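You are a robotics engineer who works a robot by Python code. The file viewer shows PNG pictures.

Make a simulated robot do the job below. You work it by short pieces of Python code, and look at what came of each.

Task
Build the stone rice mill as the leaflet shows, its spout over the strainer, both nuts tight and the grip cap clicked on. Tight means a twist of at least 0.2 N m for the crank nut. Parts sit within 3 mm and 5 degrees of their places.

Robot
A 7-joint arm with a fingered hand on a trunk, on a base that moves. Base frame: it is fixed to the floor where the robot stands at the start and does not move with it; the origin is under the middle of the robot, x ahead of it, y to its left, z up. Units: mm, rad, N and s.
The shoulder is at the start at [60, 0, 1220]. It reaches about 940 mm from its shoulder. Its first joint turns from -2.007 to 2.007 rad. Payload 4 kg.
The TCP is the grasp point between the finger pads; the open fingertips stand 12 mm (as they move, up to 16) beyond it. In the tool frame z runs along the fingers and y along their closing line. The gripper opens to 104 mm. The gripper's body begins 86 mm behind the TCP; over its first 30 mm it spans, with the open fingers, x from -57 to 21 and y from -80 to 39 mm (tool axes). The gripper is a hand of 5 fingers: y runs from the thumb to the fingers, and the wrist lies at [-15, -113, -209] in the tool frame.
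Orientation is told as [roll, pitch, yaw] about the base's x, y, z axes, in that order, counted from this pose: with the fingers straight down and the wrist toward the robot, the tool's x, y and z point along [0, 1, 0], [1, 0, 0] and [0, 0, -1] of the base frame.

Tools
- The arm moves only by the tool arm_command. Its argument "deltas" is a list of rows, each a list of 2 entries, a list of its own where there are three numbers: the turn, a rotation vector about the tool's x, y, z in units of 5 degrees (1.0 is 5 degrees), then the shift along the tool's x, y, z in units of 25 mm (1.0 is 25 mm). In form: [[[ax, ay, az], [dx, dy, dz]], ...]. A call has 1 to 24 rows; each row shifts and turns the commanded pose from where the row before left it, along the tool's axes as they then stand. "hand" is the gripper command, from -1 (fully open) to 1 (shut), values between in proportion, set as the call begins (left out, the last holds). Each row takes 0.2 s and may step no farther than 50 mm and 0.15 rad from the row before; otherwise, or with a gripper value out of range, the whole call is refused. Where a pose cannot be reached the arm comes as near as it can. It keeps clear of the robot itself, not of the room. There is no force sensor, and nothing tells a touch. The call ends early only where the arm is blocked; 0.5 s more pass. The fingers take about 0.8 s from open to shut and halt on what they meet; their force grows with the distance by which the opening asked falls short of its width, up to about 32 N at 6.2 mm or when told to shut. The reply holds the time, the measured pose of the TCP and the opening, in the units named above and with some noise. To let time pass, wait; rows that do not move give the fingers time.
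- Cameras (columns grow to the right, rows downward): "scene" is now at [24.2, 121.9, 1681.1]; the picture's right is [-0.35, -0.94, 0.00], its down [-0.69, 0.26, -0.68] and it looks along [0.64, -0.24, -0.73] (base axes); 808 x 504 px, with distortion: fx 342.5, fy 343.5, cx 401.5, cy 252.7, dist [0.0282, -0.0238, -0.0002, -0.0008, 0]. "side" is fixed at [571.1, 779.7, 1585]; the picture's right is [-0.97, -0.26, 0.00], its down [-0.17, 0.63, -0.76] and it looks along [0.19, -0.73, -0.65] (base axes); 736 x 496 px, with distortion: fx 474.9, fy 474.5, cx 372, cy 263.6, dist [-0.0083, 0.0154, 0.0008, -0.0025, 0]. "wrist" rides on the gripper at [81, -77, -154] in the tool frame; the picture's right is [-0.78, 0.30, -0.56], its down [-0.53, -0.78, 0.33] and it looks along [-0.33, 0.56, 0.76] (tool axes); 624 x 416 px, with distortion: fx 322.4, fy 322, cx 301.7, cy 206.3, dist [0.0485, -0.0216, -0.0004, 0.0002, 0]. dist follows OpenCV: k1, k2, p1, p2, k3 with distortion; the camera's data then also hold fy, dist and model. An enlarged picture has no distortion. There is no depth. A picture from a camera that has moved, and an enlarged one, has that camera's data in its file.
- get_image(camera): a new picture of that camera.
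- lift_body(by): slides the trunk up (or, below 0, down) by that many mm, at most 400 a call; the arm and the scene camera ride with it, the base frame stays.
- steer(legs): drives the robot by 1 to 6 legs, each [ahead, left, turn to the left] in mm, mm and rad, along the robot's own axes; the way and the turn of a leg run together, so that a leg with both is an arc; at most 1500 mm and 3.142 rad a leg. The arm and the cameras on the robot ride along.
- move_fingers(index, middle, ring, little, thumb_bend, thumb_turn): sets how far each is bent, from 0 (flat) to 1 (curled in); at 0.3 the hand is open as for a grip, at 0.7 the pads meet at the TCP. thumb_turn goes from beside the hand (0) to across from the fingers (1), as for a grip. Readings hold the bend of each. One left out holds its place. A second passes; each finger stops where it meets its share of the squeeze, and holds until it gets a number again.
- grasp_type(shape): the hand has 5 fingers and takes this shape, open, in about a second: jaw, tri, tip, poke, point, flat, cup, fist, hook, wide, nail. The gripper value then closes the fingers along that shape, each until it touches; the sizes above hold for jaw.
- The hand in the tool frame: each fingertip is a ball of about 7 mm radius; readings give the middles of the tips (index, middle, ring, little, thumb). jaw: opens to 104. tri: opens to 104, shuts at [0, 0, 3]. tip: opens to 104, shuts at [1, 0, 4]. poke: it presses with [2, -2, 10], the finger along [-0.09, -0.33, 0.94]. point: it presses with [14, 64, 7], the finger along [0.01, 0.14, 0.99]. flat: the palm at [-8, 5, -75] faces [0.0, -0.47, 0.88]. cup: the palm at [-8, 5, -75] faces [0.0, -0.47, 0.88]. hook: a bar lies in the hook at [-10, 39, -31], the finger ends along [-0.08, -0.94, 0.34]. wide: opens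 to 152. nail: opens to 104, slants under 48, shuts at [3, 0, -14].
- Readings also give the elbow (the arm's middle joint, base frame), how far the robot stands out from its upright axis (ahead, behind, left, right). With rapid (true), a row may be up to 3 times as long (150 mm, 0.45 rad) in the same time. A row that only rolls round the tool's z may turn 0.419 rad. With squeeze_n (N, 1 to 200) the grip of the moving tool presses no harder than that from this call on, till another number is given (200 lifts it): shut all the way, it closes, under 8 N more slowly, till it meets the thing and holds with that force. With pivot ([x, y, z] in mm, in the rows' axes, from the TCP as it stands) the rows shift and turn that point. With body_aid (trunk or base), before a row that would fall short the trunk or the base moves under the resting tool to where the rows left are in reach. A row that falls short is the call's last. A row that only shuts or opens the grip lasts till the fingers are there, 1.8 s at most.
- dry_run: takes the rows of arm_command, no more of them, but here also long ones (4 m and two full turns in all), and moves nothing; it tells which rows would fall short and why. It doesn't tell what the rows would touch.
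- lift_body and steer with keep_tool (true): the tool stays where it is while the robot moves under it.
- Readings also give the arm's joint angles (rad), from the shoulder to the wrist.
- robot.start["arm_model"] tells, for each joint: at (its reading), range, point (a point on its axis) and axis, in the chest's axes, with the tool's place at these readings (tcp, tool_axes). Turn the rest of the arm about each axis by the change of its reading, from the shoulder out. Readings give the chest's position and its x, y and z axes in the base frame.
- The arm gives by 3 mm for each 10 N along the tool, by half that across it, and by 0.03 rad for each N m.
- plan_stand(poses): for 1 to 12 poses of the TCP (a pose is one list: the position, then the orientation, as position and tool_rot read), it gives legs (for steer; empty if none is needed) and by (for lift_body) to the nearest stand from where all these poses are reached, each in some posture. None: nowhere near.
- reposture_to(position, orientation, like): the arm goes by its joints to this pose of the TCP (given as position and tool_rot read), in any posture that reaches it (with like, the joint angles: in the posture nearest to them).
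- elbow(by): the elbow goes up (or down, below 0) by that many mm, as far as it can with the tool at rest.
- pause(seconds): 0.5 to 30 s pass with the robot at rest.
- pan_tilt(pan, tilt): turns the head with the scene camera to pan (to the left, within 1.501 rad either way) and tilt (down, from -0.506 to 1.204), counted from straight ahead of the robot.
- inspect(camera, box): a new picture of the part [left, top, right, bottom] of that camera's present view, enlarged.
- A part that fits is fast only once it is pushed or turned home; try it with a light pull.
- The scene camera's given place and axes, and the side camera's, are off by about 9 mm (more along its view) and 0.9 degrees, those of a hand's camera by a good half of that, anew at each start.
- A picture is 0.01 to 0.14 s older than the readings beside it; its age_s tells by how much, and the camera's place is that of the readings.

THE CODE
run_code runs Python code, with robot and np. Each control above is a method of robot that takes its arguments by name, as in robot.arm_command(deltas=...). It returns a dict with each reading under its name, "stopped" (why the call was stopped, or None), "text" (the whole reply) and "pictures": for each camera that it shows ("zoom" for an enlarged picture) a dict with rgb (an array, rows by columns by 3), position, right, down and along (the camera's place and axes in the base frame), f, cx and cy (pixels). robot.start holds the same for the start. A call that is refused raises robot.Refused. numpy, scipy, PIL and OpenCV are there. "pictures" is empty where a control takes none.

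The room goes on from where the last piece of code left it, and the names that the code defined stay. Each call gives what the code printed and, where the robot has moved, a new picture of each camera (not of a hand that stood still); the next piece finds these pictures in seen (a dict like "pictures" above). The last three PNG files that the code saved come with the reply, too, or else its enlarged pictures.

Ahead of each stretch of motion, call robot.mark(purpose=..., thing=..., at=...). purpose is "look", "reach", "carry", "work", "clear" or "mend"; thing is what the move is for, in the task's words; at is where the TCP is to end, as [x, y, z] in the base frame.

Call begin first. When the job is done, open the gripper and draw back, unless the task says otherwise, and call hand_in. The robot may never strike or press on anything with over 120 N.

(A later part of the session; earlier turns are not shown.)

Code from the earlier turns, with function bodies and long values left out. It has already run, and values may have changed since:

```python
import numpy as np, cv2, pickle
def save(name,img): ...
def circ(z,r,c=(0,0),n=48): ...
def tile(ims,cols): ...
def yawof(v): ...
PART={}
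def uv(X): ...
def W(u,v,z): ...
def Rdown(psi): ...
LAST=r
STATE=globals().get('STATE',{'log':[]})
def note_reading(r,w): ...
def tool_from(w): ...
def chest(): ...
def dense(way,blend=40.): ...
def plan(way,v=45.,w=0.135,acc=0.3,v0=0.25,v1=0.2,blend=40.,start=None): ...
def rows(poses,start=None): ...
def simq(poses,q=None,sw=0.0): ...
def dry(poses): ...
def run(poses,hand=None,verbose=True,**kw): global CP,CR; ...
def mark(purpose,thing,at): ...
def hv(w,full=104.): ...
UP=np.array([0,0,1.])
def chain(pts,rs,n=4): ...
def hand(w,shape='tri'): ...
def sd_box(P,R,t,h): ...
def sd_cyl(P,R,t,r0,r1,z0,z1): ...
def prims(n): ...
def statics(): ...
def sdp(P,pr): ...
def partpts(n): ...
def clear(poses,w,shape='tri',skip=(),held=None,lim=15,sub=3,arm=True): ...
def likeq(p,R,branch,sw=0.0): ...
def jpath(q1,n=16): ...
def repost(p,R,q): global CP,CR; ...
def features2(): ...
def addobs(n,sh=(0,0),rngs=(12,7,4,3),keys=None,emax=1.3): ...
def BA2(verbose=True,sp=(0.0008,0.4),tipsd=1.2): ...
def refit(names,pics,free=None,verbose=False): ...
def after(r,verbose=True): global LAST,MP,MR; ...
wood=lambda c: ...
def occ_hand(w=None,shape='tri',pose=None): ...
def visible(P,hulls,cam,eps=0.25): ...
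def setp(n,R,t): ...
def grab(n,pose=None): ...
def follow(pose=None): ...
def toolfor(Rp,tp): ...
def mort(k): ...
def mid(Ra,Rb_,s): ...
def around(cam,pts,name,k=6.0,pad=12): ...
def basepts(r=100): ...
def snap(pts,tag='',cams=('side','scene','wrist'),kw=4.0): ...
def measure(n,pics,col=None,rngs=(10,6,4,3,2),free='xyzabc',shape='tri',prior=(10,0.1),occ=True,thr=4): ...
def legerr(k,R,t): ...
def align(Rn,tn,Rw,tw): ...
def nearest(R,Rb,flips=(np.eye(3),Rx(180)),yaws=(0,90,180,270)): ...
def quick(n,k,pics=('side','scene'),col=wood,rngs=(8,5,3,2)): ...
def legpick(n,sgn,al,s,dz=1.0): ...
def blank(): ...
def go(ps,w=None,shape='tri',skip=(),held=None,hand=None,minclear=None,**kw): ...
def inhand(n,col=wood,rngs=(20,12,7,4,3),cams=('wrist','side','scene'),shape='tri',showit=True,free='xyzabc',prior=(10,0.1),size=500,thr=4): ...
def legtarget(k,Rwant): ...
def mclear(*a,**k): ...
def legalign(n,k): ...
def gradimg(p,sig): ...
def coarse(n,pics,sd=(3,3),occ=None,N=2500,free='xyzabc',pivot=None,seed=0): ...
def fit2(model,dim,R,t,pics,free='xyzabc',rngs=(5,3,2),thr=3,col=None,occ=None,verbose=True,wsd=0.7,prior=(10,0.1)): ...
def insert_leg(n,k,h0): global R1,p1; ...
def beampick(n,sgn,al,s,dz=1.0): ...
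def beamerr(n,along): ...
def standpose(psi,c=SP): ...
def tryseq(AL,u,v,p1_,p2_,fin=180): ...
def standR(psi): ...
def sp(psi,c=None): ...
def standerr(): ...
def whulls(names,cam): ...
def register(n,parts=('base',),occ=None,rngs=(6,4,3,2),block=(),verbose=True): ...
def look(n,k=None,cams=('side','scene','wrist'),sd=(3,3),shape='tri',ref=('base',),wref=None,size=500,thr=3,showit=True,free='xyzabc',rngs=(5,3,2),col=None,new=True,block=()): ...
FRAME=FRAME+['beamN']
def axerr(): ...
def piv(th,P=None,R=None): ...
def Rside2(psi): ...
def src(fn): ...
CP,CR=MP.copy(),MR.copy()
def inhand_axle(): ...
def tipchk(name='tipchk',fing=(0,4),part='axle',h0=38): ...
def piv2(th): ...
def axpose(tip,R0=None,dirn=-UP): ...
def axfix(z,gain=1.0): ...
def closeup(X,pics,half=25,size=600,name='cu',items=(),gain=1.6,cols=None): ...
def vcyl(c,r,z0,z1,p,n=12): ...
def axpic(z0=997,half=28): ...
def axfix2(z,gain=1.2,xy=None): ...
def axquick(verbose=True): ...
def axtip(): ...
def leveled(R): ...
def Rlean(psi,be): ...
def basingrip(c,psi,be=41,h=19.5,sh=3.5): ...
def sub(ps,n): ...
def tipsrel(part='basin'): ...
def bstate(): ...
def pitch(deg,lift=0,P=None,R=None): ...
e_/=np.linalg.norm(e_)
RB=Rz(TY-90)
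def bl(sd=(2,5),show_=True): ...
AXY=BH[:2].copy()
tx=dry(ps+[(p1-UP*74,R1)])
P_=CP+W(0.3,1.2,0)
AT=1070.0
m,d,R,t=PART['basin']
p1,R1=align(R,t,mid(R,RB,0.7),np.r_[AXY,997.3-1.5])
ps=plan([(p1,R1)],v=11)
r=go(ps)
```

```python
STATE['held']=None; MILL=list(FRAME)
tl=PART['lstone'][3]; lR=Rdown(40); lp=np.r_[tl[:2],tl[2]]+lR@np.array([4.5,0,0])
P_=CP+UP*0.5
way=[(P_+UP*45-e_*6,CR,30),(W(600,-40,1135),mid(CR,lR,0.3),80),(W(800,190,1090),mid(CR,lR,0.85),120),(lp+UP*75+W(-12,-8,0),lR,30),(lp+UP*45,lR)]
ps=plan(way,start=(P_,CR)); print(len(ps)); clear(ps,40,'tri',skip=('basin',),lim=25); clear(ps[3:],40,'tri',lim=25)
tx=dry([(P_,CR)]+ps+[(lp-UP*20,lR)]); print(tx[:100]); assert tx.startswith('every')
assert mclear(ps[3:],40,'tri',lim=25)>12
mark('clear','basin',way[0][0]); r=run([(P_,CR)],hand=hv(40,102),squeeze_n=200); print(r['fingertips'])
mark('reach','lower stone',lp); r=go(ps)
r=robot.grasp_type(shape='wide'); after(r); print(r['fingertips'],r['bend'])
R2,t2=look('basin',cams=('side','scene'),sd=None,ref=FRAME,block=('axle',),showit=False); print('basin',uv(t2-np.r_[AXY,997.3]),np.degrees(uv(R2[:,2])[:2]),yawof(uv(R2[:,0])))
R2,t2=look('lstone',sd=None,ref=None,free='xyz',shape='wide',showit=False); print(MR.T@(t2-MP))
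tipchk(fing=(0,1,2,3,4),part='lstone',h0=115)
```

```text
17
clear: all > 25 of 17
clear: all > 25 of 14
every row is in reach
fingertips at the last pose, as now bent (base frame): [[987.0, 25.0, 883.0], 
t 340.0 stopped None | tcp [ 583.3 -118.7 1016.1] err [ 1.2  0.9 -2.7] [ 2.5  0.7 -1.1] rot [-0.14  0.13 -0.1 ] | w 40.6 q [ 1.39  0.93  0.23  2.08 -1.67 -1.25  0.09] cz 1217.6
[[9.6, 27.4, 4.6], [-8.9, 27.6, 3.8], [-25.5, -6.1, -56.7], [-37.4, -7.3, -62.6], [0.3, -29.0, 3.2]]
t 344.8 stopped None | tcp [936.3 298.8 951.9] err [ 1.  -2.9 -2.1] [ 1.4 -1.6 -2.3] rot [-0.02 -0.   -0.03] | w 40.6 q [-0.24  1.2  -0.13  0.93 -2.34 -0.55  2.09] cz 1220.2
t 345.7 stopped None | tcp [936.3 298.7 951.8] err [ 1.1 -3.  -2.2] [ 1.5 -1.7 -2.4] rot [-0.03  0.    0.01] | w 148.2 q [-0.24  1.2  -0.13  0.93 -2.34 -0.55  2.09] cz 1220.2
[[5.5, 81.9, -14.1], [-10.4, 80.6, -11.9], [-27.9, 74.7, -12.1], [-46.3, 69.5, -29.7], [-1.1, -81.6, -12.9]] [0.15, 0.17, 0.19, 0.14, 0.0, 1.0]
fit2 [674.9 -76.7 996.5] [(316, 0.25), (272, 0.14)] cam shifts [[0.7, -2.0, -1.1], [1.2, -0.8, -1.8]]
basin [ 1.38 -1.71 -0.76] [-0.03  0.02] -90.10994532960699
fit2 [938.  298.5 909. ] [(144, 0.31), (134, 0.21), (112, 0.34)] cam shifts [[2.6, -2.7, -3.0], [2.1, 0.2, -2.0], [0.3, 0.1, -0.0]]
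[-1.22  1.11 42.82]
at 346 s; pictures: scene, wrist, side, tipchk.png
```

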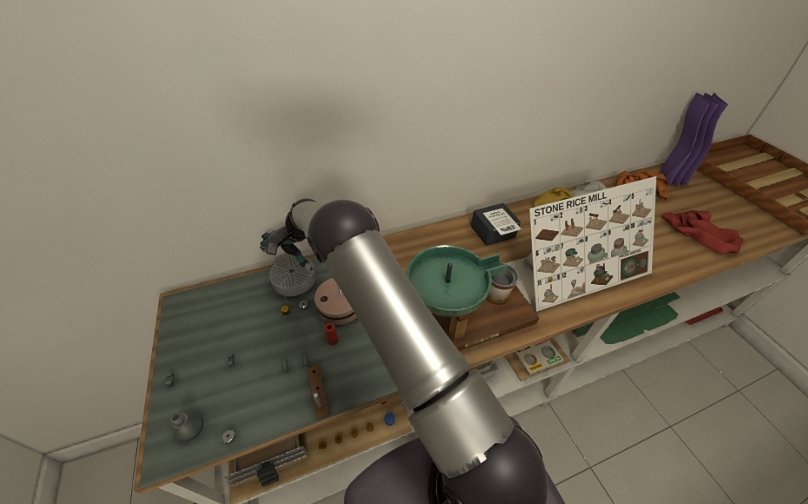

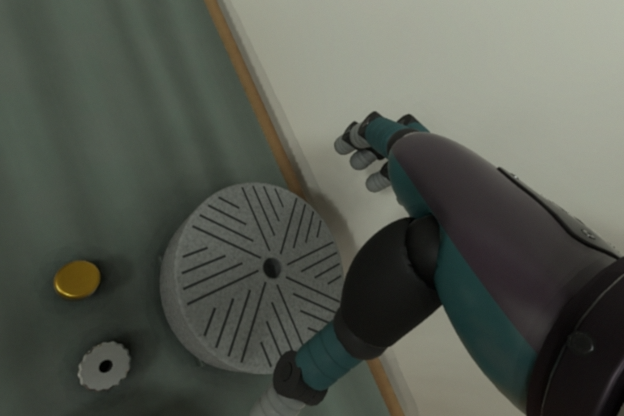

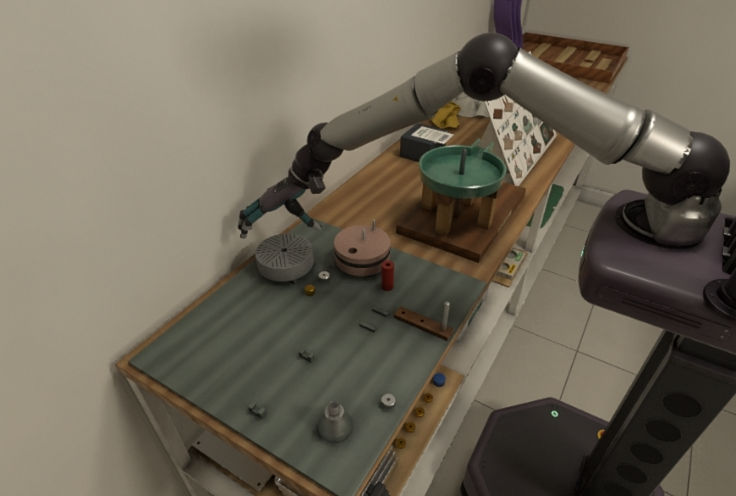

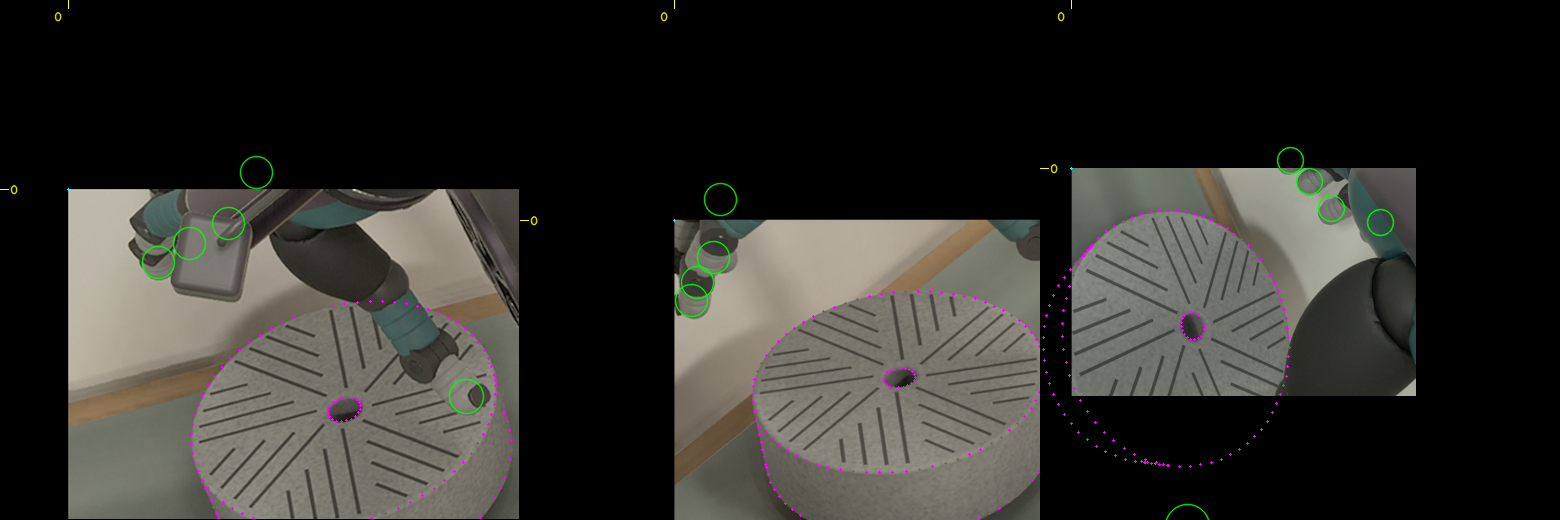

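```python
def handpic(name='hp',half=120,size=750,cams=('side','scene'),items=()):
    pts=MP+np.array([[a,b,c] for a in(-half,half) for b in(-half,half) for c in(-30,100)]); ims=[]
    tips=np.array(LAST['fingertips'])@MR.T+MP
    for c in cams:
        around(c,pts,'hp_'+c,6.0); ims.append(closeup(MP+UP*25,['hp_'+c],half,size,None,[tips]+list(items),gain=1.4))
    save(name,tile(ims,len(ims)))
g=np.array([[0,y,z] for y in range(-100,101,20) for z in range(-100,21,20)])@MR.T+MP
handpic(items=[g])
```

```text
at 346 s; pictures: hp.png
```

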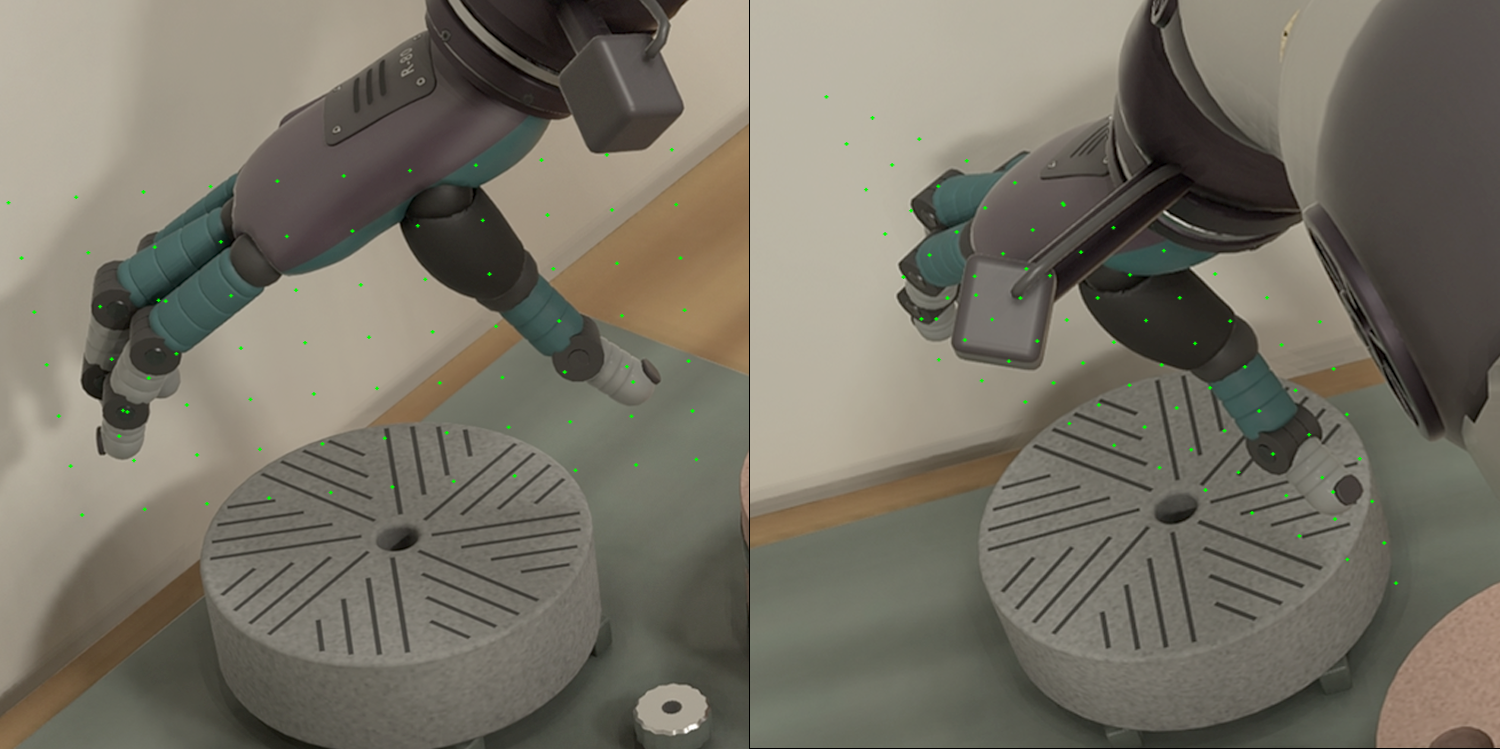

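```python
tl=PART['lstone'][3]; want=tl-MR@np.array([-5,4.5,-17.])
r=go(plan([(CP+(want-MP),CR)],v=18),squeeze_n=28); print(r['fingertips'])
def stonerel(n):
    m,d,R,t=PART[n]; L=(np.array(LAST['fingertips'])@MR.T+MP-t)@R; print('   centre in tool',(MR.T@(t-MP)).round(1),'tips r,depth:',np.c_[np.hypot(L[:,0],L[:,1]),-L[:,2]].round(1).tolist(),'lean',np.degrees(uv(R[:,2])[:2]).round(1))
stonerel('lstone')
r=robot.move_fingers(index=0.45,middle=0.45,ring=0.45,thumb_bend=0.45); after(r); print(r['fingertips'],r['bend'])
R2,t2=look('lstone',sd=None,ref=None,free='xyzab',shape='wide',showit=False); stonerel('lstone'); handpic(half=100)
```

```text
t 347.4 stopped None | tcp [932.3 301.4 891.4] err [ 2.  -1.1 -2.8] [ 2.2 -1.1 -2.5] rot [-0.04  0.06 -0.07] | w 151.3 q [-0.22  1.31 -0.07  0.9  -2.33 -0.47  2.02] cz 1221.6
[[5.5, 81.9, -14.1], [-10.9, 83.0, -12.9], [-28.1, 84.6, -16.8], [-45.6, 78.0, -37.7], [-0.4, -83.9, -15.5]]
   centre in tool [ -5.8   2.5 -17.6] tips r,depth: [[80.2, 3.6], [80.6, 4.8], [85.0, 0.9], [85.3, -20.0], [86.6, 2.0]] lean [0. 0.]
t 348.8 stopped None | tcp [933.3 305.6 894.6] err [3.  3.2 0.4] [2.8 2.5 0.9] rot [ 0.04 -0.17 -0.48] | w 128.3 q [-0.23  1.31 -0.07  0.9  -2.32 -0.46  2.03] cz 1221.4
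[[8.5, 68.7, -5.2], [-10.4, 69.4, -3.5], [-30.5, 65.9, -6.2], [-45.6, 78.0, -37.7], [-16.4, -73.0, -7.6]] [0.26, 0.24, 0.26, 0.0, 0.0, 1.0]
fit2 [938.  298.5 908.9] [(93, 0.3), (99, 0.19), (87, 0.33)] cam shifts [[1.9, -1.9, -2.2], [1.3, 0.3, -1.2], [-0.5, -1.2, 0.2]]
   centre in tool [ -8.5  -0.8 -14.3] tips r,depth: [[71.5, 9.1], [70.2, 10.8], [70.2, 8.2], [87.1, -23.3], [72.6, 6.6]] lean [-0.3 -0. ]
at 349 s; pictures: scene, wrist, side, hp.png
```

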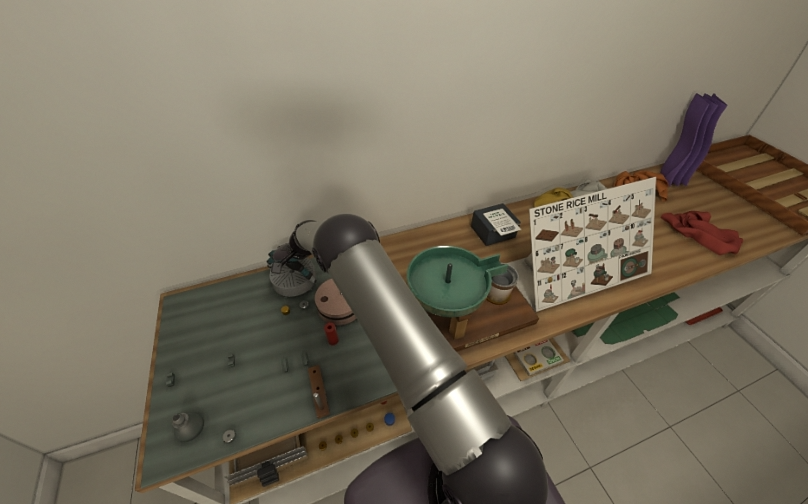

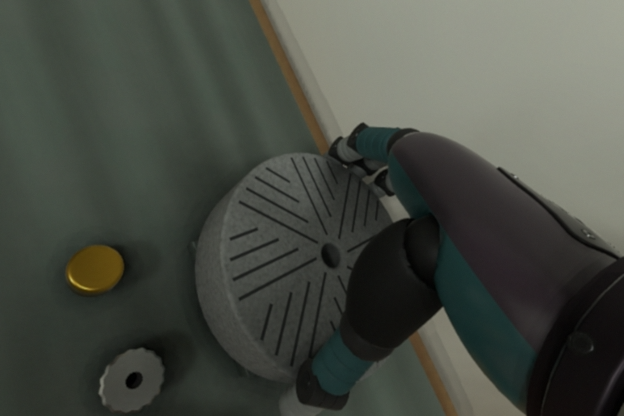

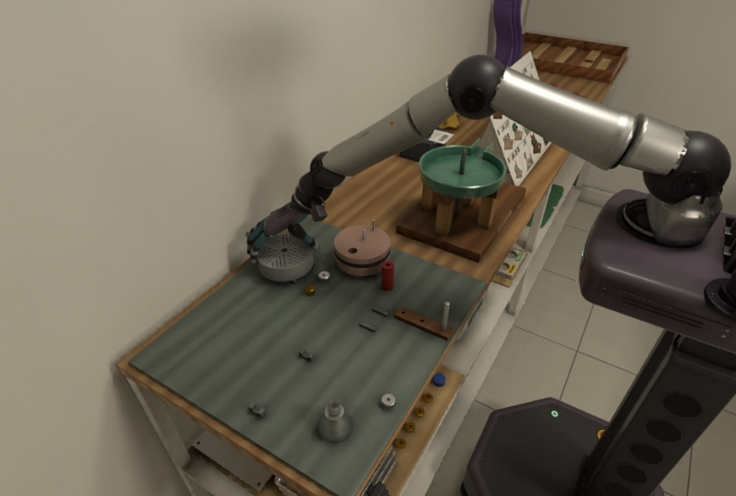

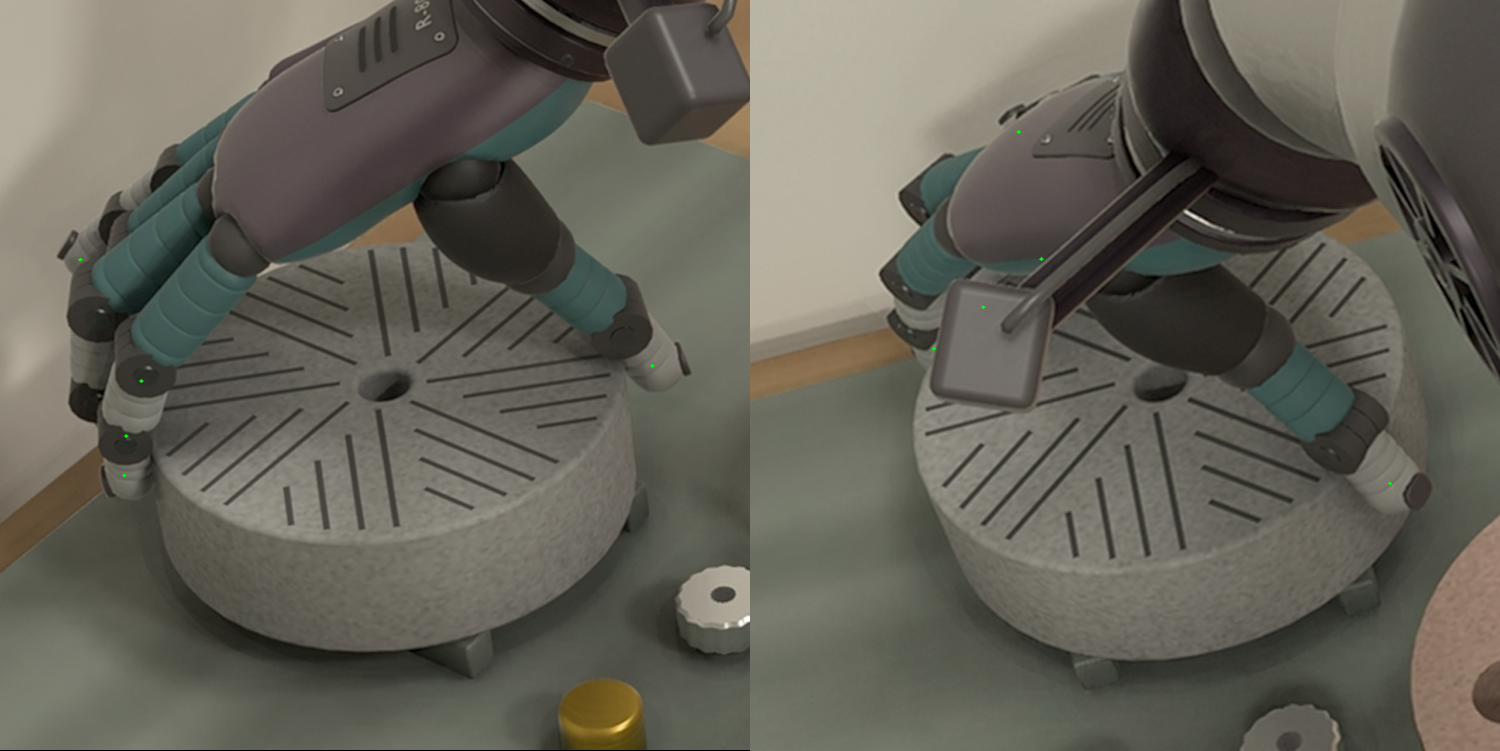

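```python
def stonegrip(c,psi,be=-9,M=(-5,18.5,-8.5),d=12):
    R=Rlean(psi,be); return np.array(c)-UP*d-R@np.array(M,float),R
tl=PART['lstone'][3]; lp,lR=stonegrip(tl,40); er=W(2.0,-1.1,-2.6)
tx=dry([(lp-er,lR)]); print(tx[:40]); assert tx.startswith('every')
mark('mend','lower stone',lp)
r=robot.move_fingers(index=0.03,middle=0.05,ring=0.04,thumb_bend=0.0); after(r); print(r['fingertips'],r['bend'])
r=go(plan([(lp-er,lR)],v=12,w=0.07)); print(r['fingertips']); stonerel('lstone'); handpic(half=100)
```

```text
every row is in reach
fingertips at the 
t 350.3 stopped None | tcp [931.9 301.3 891.3] err [ 1.7 -1.2 -2.8] [ 1.1 -0.6 -1.4] rot [ 0.03  0.08 -0.16] | w 156.8 q [-0.22  1.31 -0.07  0.89 -2.33 -0.47  2.02] cz 1221.6
[[12.0, 94.1, -23.8], [-10.9, 97.0, -14.5], [-33.5, 93.5, -21.0], [-45.6, 78.0, -37.7], [-29.6, -72.7, -12.1]] [0.03, 0.07, 0.04, 0.0, 0.02, 1.0]
t 352.0 stopped None | tcp [918.7 292.  891.8] err [ 0.9  1.2 -2.2] [ 2.8  0.9 -1.5] rot [ 0.01 -0.18 -0.22] | w 156.0 q [-0.3   1.33 -0.24  0.81 -2.41 -0.64  2.24] cz 1221.6
[[11.6, 94.7, -21.6], [-10.7, 100.5, -14.0], [-32.1, 94.1, -18.8], [-45.6, 78.0, -37.7], [-28.0, -73.1, -11.2]]
   centre in tool [ -7.4  16.2 -19.8] tips r,depth: [[80.1, 10.6], [82.4, 19.0], [80.7, 13.3], [74.5, -7.9], [91.8, -5.6]] lean [-0.3 -0. ]
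at 352 s; pictures: scene, wrist, side, hp.png
```

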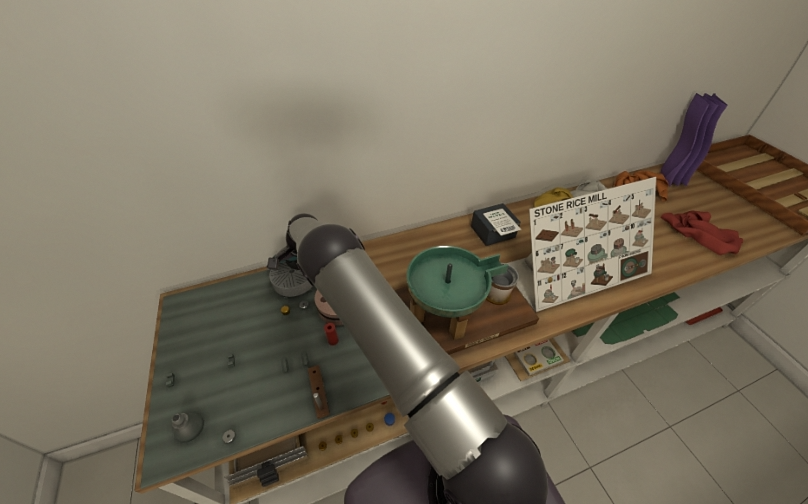

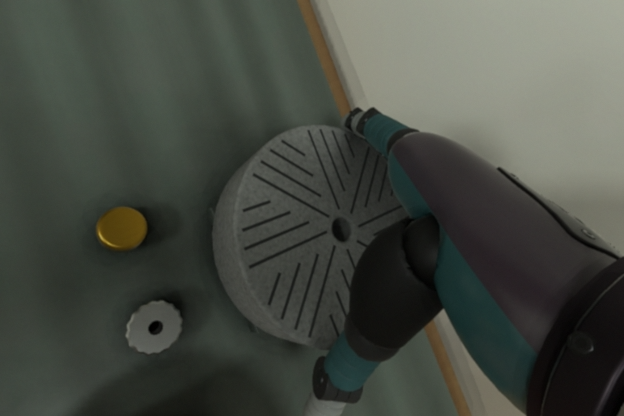

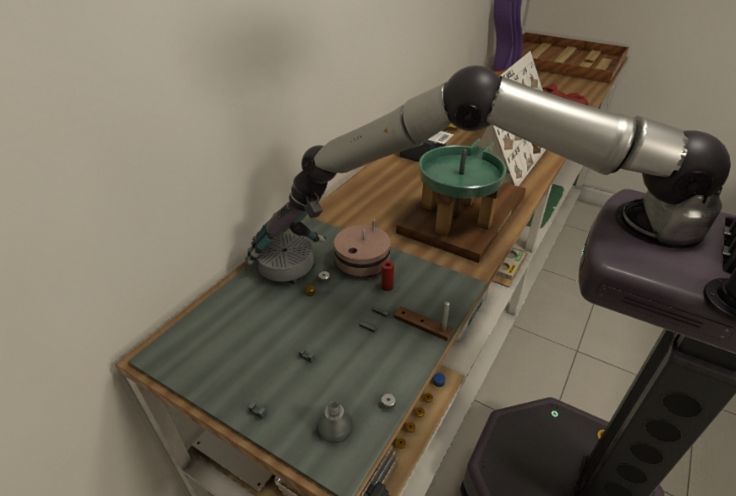

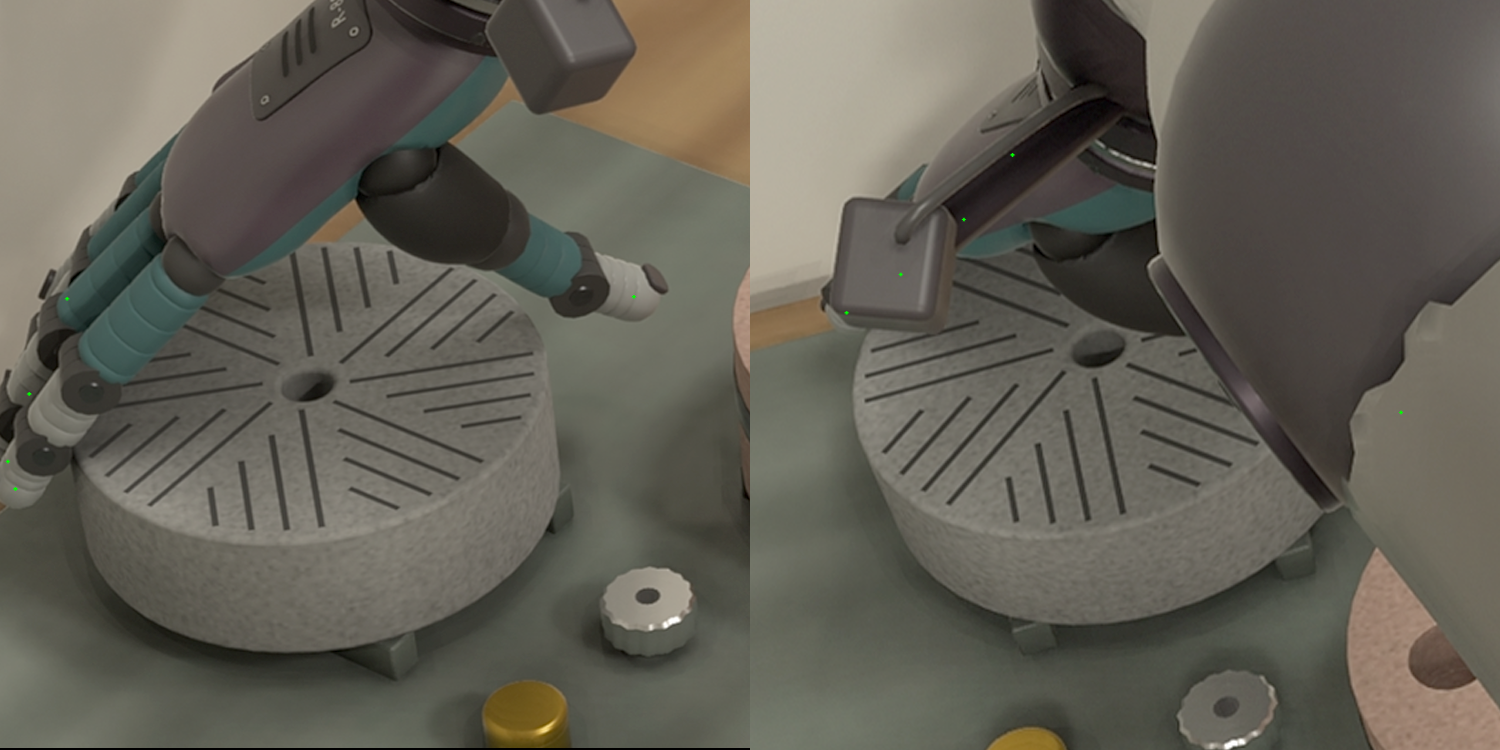

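```python
r=robot.move_fingers(index=0.3,middle=0.3,ring=0.3,thumb_bend=0.55); after(r); print(r['fingertips'],r['bend'])
R2,t2=look('lstone',sd=None,ref=None,free='xyzab',shape='wide',showit=False); stonerel('lstone'); handpic(half=110)
```

```text
t 353.5 stopped None | tcp [924.1 296.5 899.9] err [6.3 5.6 5.9] [5.5 4.6 7. ] rot [ 0.47 -0.98  0.07] | w 131.0 q [-0.3   1.33 -0.24  0.81 -2.4  -0.64  2.24] cz 1221.9
[[4.7, 87.2, -14.7], [-11.7, 83.8, -3.0], [-28.8, 82.5, -10.2], [-45.6, 78.0, -37.7], [-26.2, -55.5, -4.5]] [0.07, 0.15, 0.13, 0.0, 0.0, 1.0]
fit2 [938.  298.4 909. ] [(109, 0.33), (83, 0.21), (83, 0.32)] cam shifts [[1.9, -1.8, -2.2], [0.4, 0.2, -0.2], [-0.3, -0.9, 0.4]]
   centre in tool [ -7.5  10.5 -10.6] tips r,depth: [[77.5, 6.6], [71.6, 17.7], [74.3, 10.4], [80.2, -17.5], [68.8, -3.2]] lean [-0.2  0.1]
at 353 s; pictures: scene, wrist, side, hp.png
```

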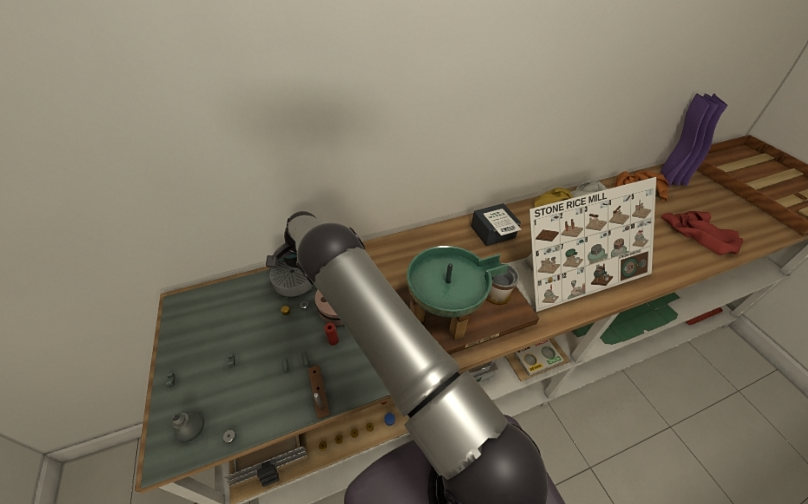

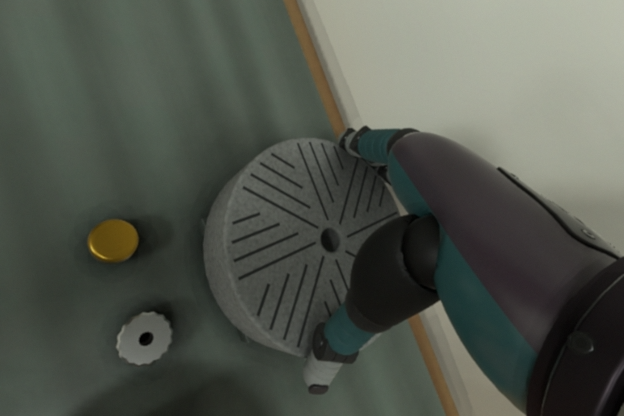

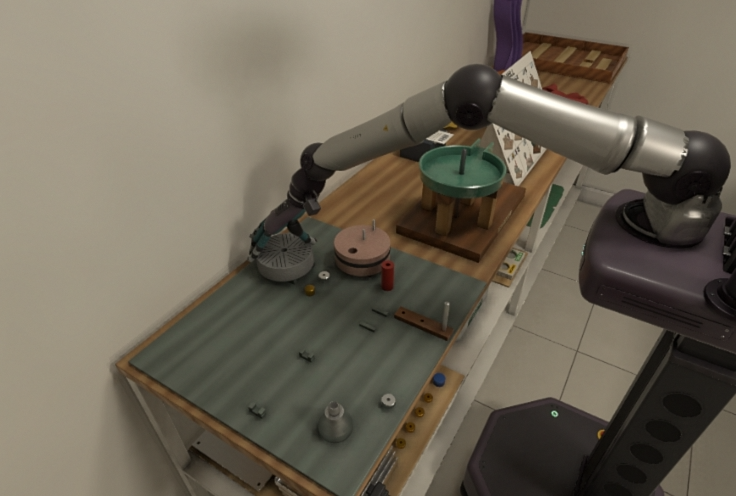

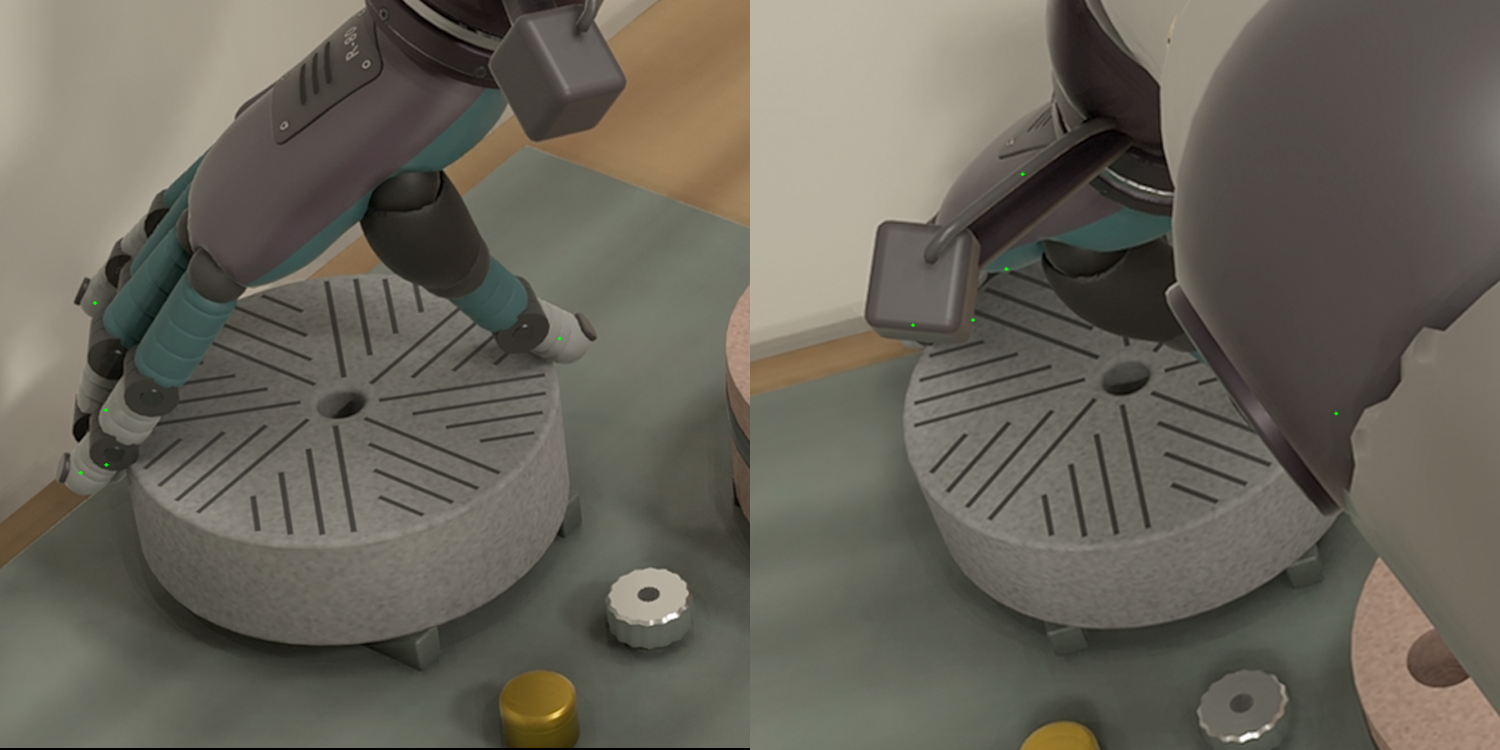

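```python
r=robot.move_fingers(index=0.02,middle=0.04,ring=0.02,thumb_bend=0.0); after(r,False)
lp,lR=stonegrip(tl,40,be=-8,M=(-5.5,20.0,-7.0),d=11); er=W(1.0,1.0,-2.3)
r=go(plan([(lp-er+UP*30,lR)],v=14,w=0.07))
r=robot.move_fingers(thumb_bend=0.28,thumb_turn=1.0); after(r); print(r['fingertips'],r['bend']); stonerel('lstone')
def tgrid(x): return np.array([[x,y,z] for y in range(-100,101,20) for z in range(-60,21,20)])@MR.T+MP
handpic(half=115,items=[tgrid(0)])
```

```text
t 356.5 stopped None | tcp [918.3 288.3 923.4] err [ 0.8 -0.1 -2.6] [ 1.8  0.  -2.4] rot [-0.21  0.09 -0.19] | w 156.7 q [-0.3   1.26 -0.23  0.87 -2.43 -0.65  2.24] cz 1220.1
t 357.4 stopped None | tcp [918.6 288.2 923.7] err [ 1.  -0.2 -2.4] [ 2.  -0.1 -2.1] rot [-0.22  0.07 -0.2 ] | w 143.6 q [-0.29  1.26 -0.23  0.87 -2.43 -0.65  2.24] cz 1220.2
[[11.2, 94.8, -22.5], [-11.2, 101.8, -13.8], [-32.5, 95.0, -20.5], [-45.6, 78.0, -37.7], [-1.7, -61.1, 0.9]] [0.0, 0.04, 0.02, 0.0, 0.26, 0.97]
   centre in tool [-4.5 23.3 11.5] tips r,depth: [[77.3, -23.4], [81.6, -13.8], [80.6, -21.4], [73.7, -40.8], [82.1, -22.6]] lean [-0.2  0.1]
at 357 s; pictures: scene, wrist, side, hp.png
```

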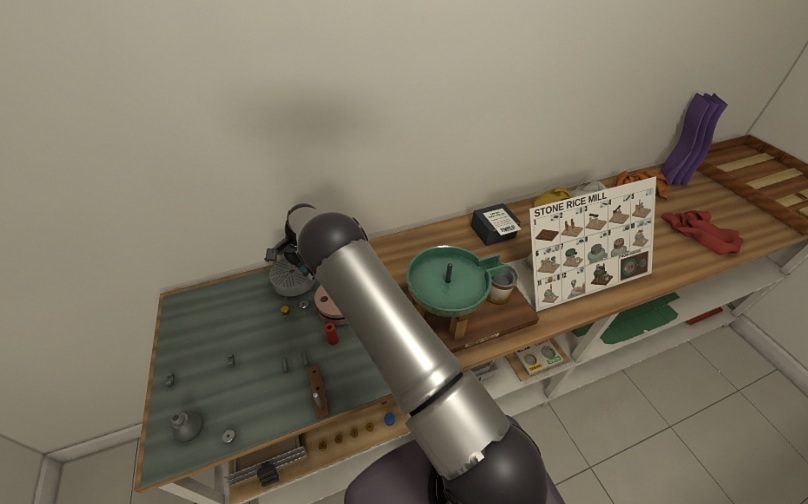

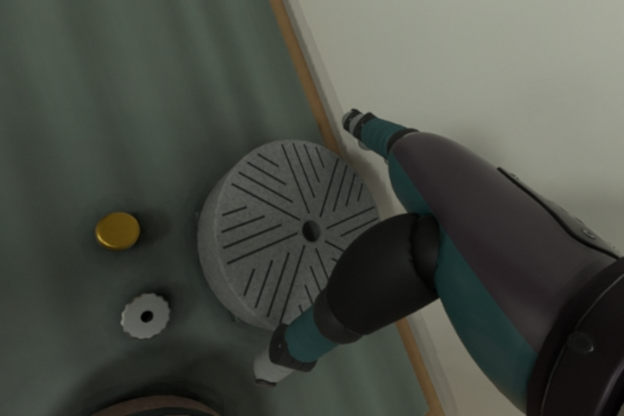

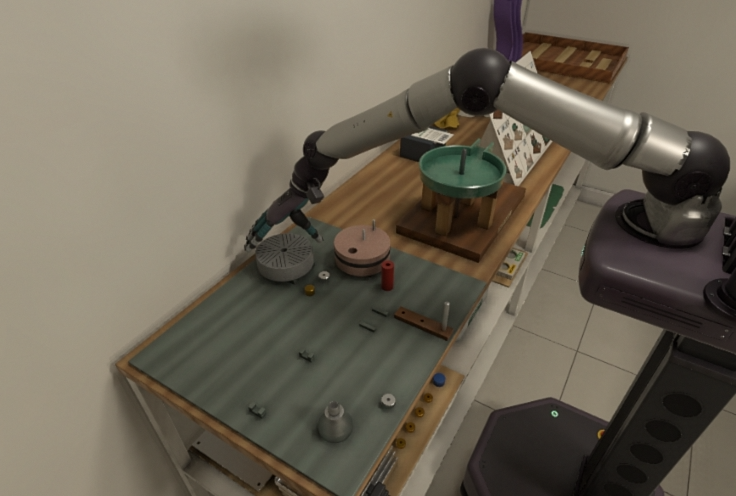

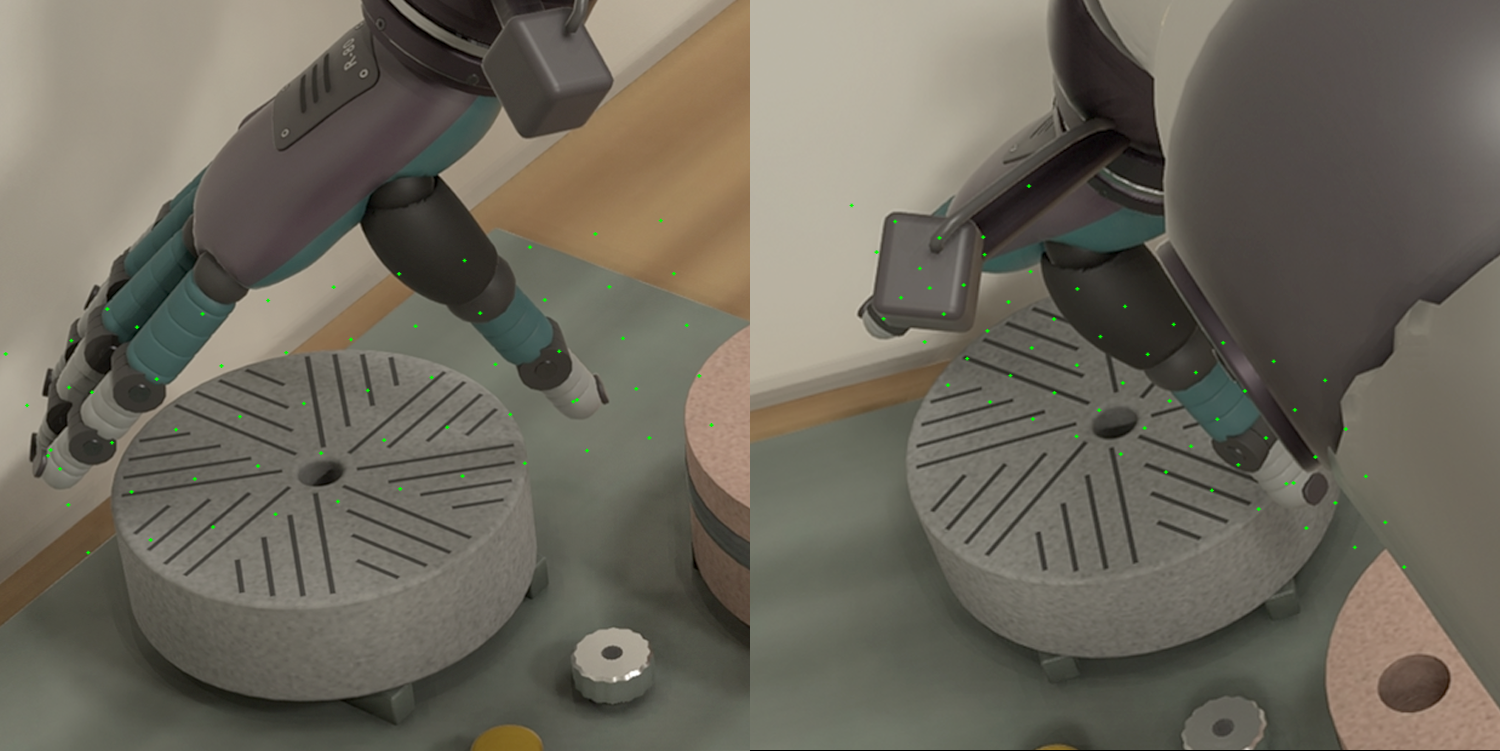

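```python
r=go(plan([(CP-UP*30+MR@np.array([0.5,0.7,0]),CR)],v=12)); print(r['fingertips']); stonerel('lstone')
r=robot.move_fingers(index=0.2,middle=0.3,ring=0.3,thumb_bend=0.6); after(r); print(r['fingertips'],r['bend'])
R2,t2=look('lstone',sd=None,ref=None,free='xyzab',shape='wide',showit=False); stonerel('lstone'); handpic(half=110)
```

```text
t 359.1 stopped None | tcp [918.6 290.2 893.7] err [ 0.8  1.  -2.2] [ 1.7  0.2 -1.6] rot [-0.3  -0.07 -0.19] | w 148.3 q [-0.29  1.32 -0.22  0.84 -2.41 -0.62  2.22] cz 1220.2
[[11.8, 99.0, -28.3], [-10.8, 100.6, -14.8], [-32.5, 95.0, -20.5], [-45.6, 78.0, -37.7], [0.2, -60.9, 1.4]]
   centre in tool [ -6.2  17.9 -17.9] tips r,depth: [[83.7, 1.3], [81.6, 14.9], [81.1, 8.4], [73.8, -11.1], [81.0, 7.9]] lean [-0.2  0.1]
t 360.4 stopped None | tcp [922.5 293.  900.4] err [4.7 3.8 4.4] [6.1 4.  6.1] rot [-0.   -0.58  0.25] | w 131.2 q [-0.29  1.32 -0.22  0.83 -2.41 -0.63  2.22] cz 1220.2
[[8.9, 88.1, -15.3], [-10.7, 86.7, -3.6], [-28.3, 82.4, -10.3], [-45.6, 78.0, -37.7], [0.9, -57.1, -1.3]] [0.06, 0.13, 0.14, 0.0, 0.0, 1.0]
fit2 [938.  298.3 908.9] [(107, 0.27), (88, 0.2), (80, 0.29)] cam shifts [[1.9, -2.0, -2.4], [0.7, 0.2, -0.8], [0.9, -0.5, 0.4]]
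   centre in tool [ -6.1  14.  -10.4] tips r,depth: [[75.6, 5.1], [71.3, 16.4], [71.3, 9.2], [77.8, -18.6], [72.0, -0.4]] lean [-0.2  0.1]
at 360 s; pictures: scene, wrist, side, hp.png
```

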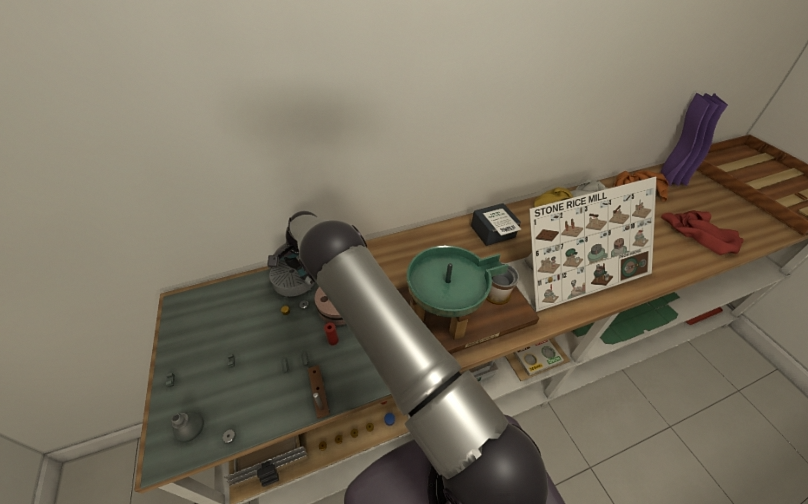

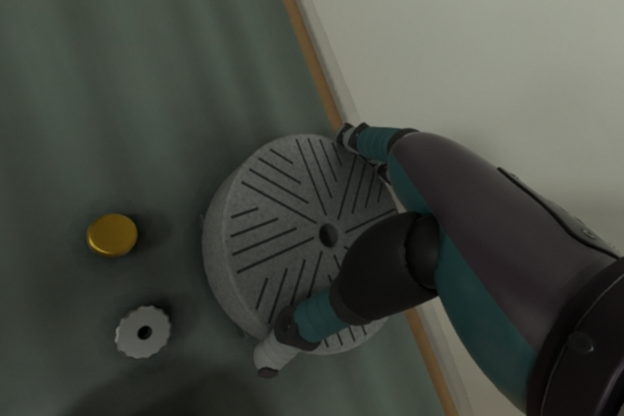

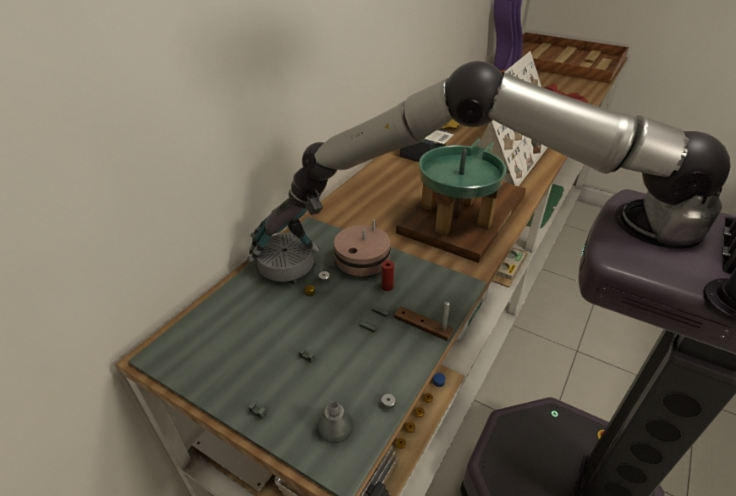

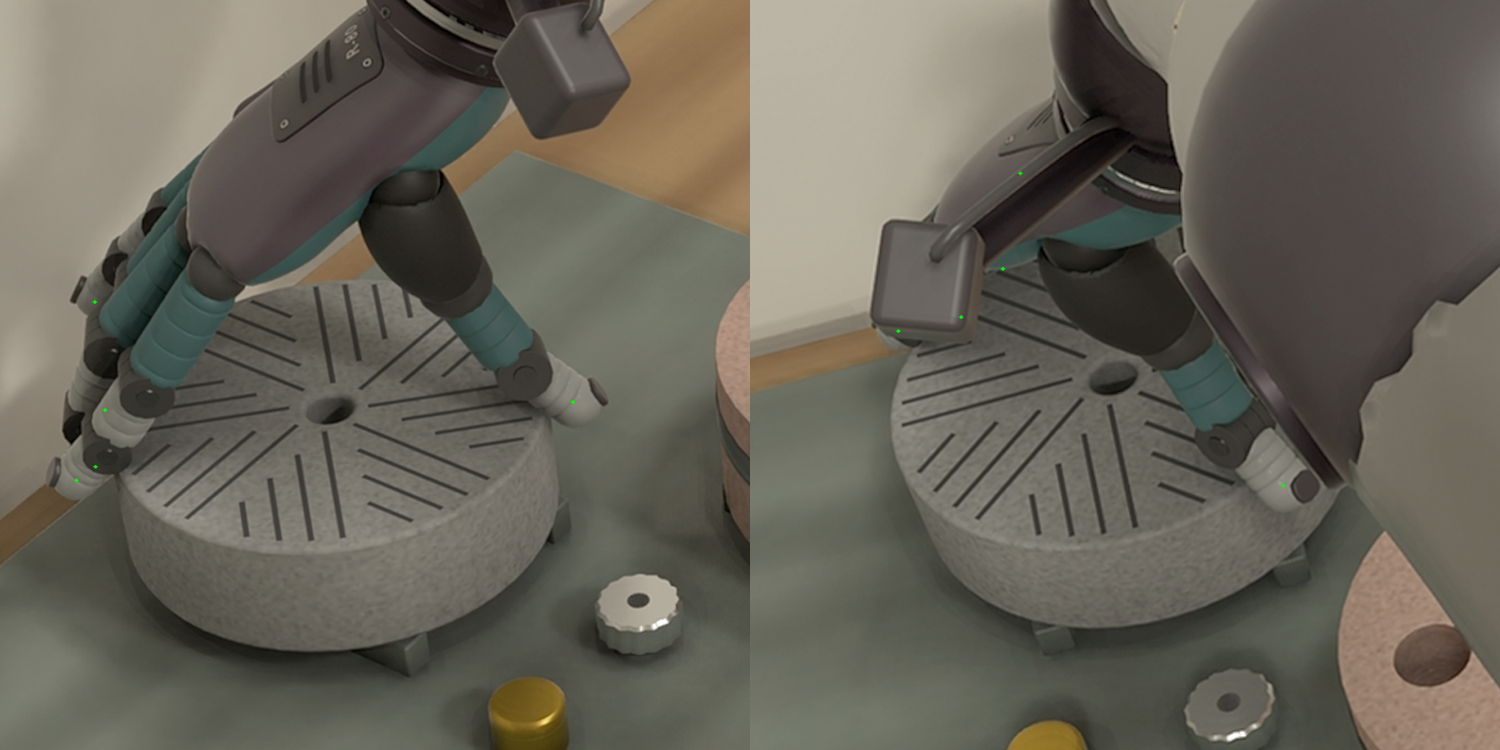

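```python
r=robot.move_fingers(index=0.0,middle=0.0,ring=0.0,thumb_bend=0.28); after(r,False)
r=go(plan([(CP+UP*24+MR@np.array([0,-5,0]),CR)],v=14),squeeze_n=22)
r=robot.move_fingers(thumb_bend=0.41); after(r); print(r['fingertips'],r['bend']); stonerel('lstone')
handpic(half=115,items=[tgrid(0)])
```

```text
t 363.2 stopped None | tcp [913.3 287.3 918.1] err [-0.7  1.3 -2.6] [ 0.5  0.4 -1.6] rot [-0.26 -0.03 -0.2 ] | w 144.1 q [-0.3   1.26 -0.24  0.9  -2.4  -0.64  2.21] cz 1220.2
t 364.1 stopped None | tcp [913.2 287.5 918.3] err [-0.8  1.5 -2.4] [ 0.4  0.6 -1.4] rot [-0.26 -0.02 -0.18] | w 138.0 q [-0.3   1.26 -0.24  0.9  -2.4  -0.64  2.21] cz 1220.2
[[12.4, 96.3, -24.3], [-10.8, 106.1, -19.3], [-32.1, 97.0, -23.7], [-45.6, 78.0, -37.7], [-1.7, -54.0, 2.4]] [0.01, 0.0, 0.0, 0.0, 0.32, 1.0]
   centre in tool [-7.6 27.1  5.6] tips r,depth: [[75.5, -19.7], [81.9, -13.3], [77.4, -19.0], [68.2, -35.6], [80.0, -14.8]] lean [-0.2  0.1]
at 364 s; pictures: scene, wrist, side, hp.png
```

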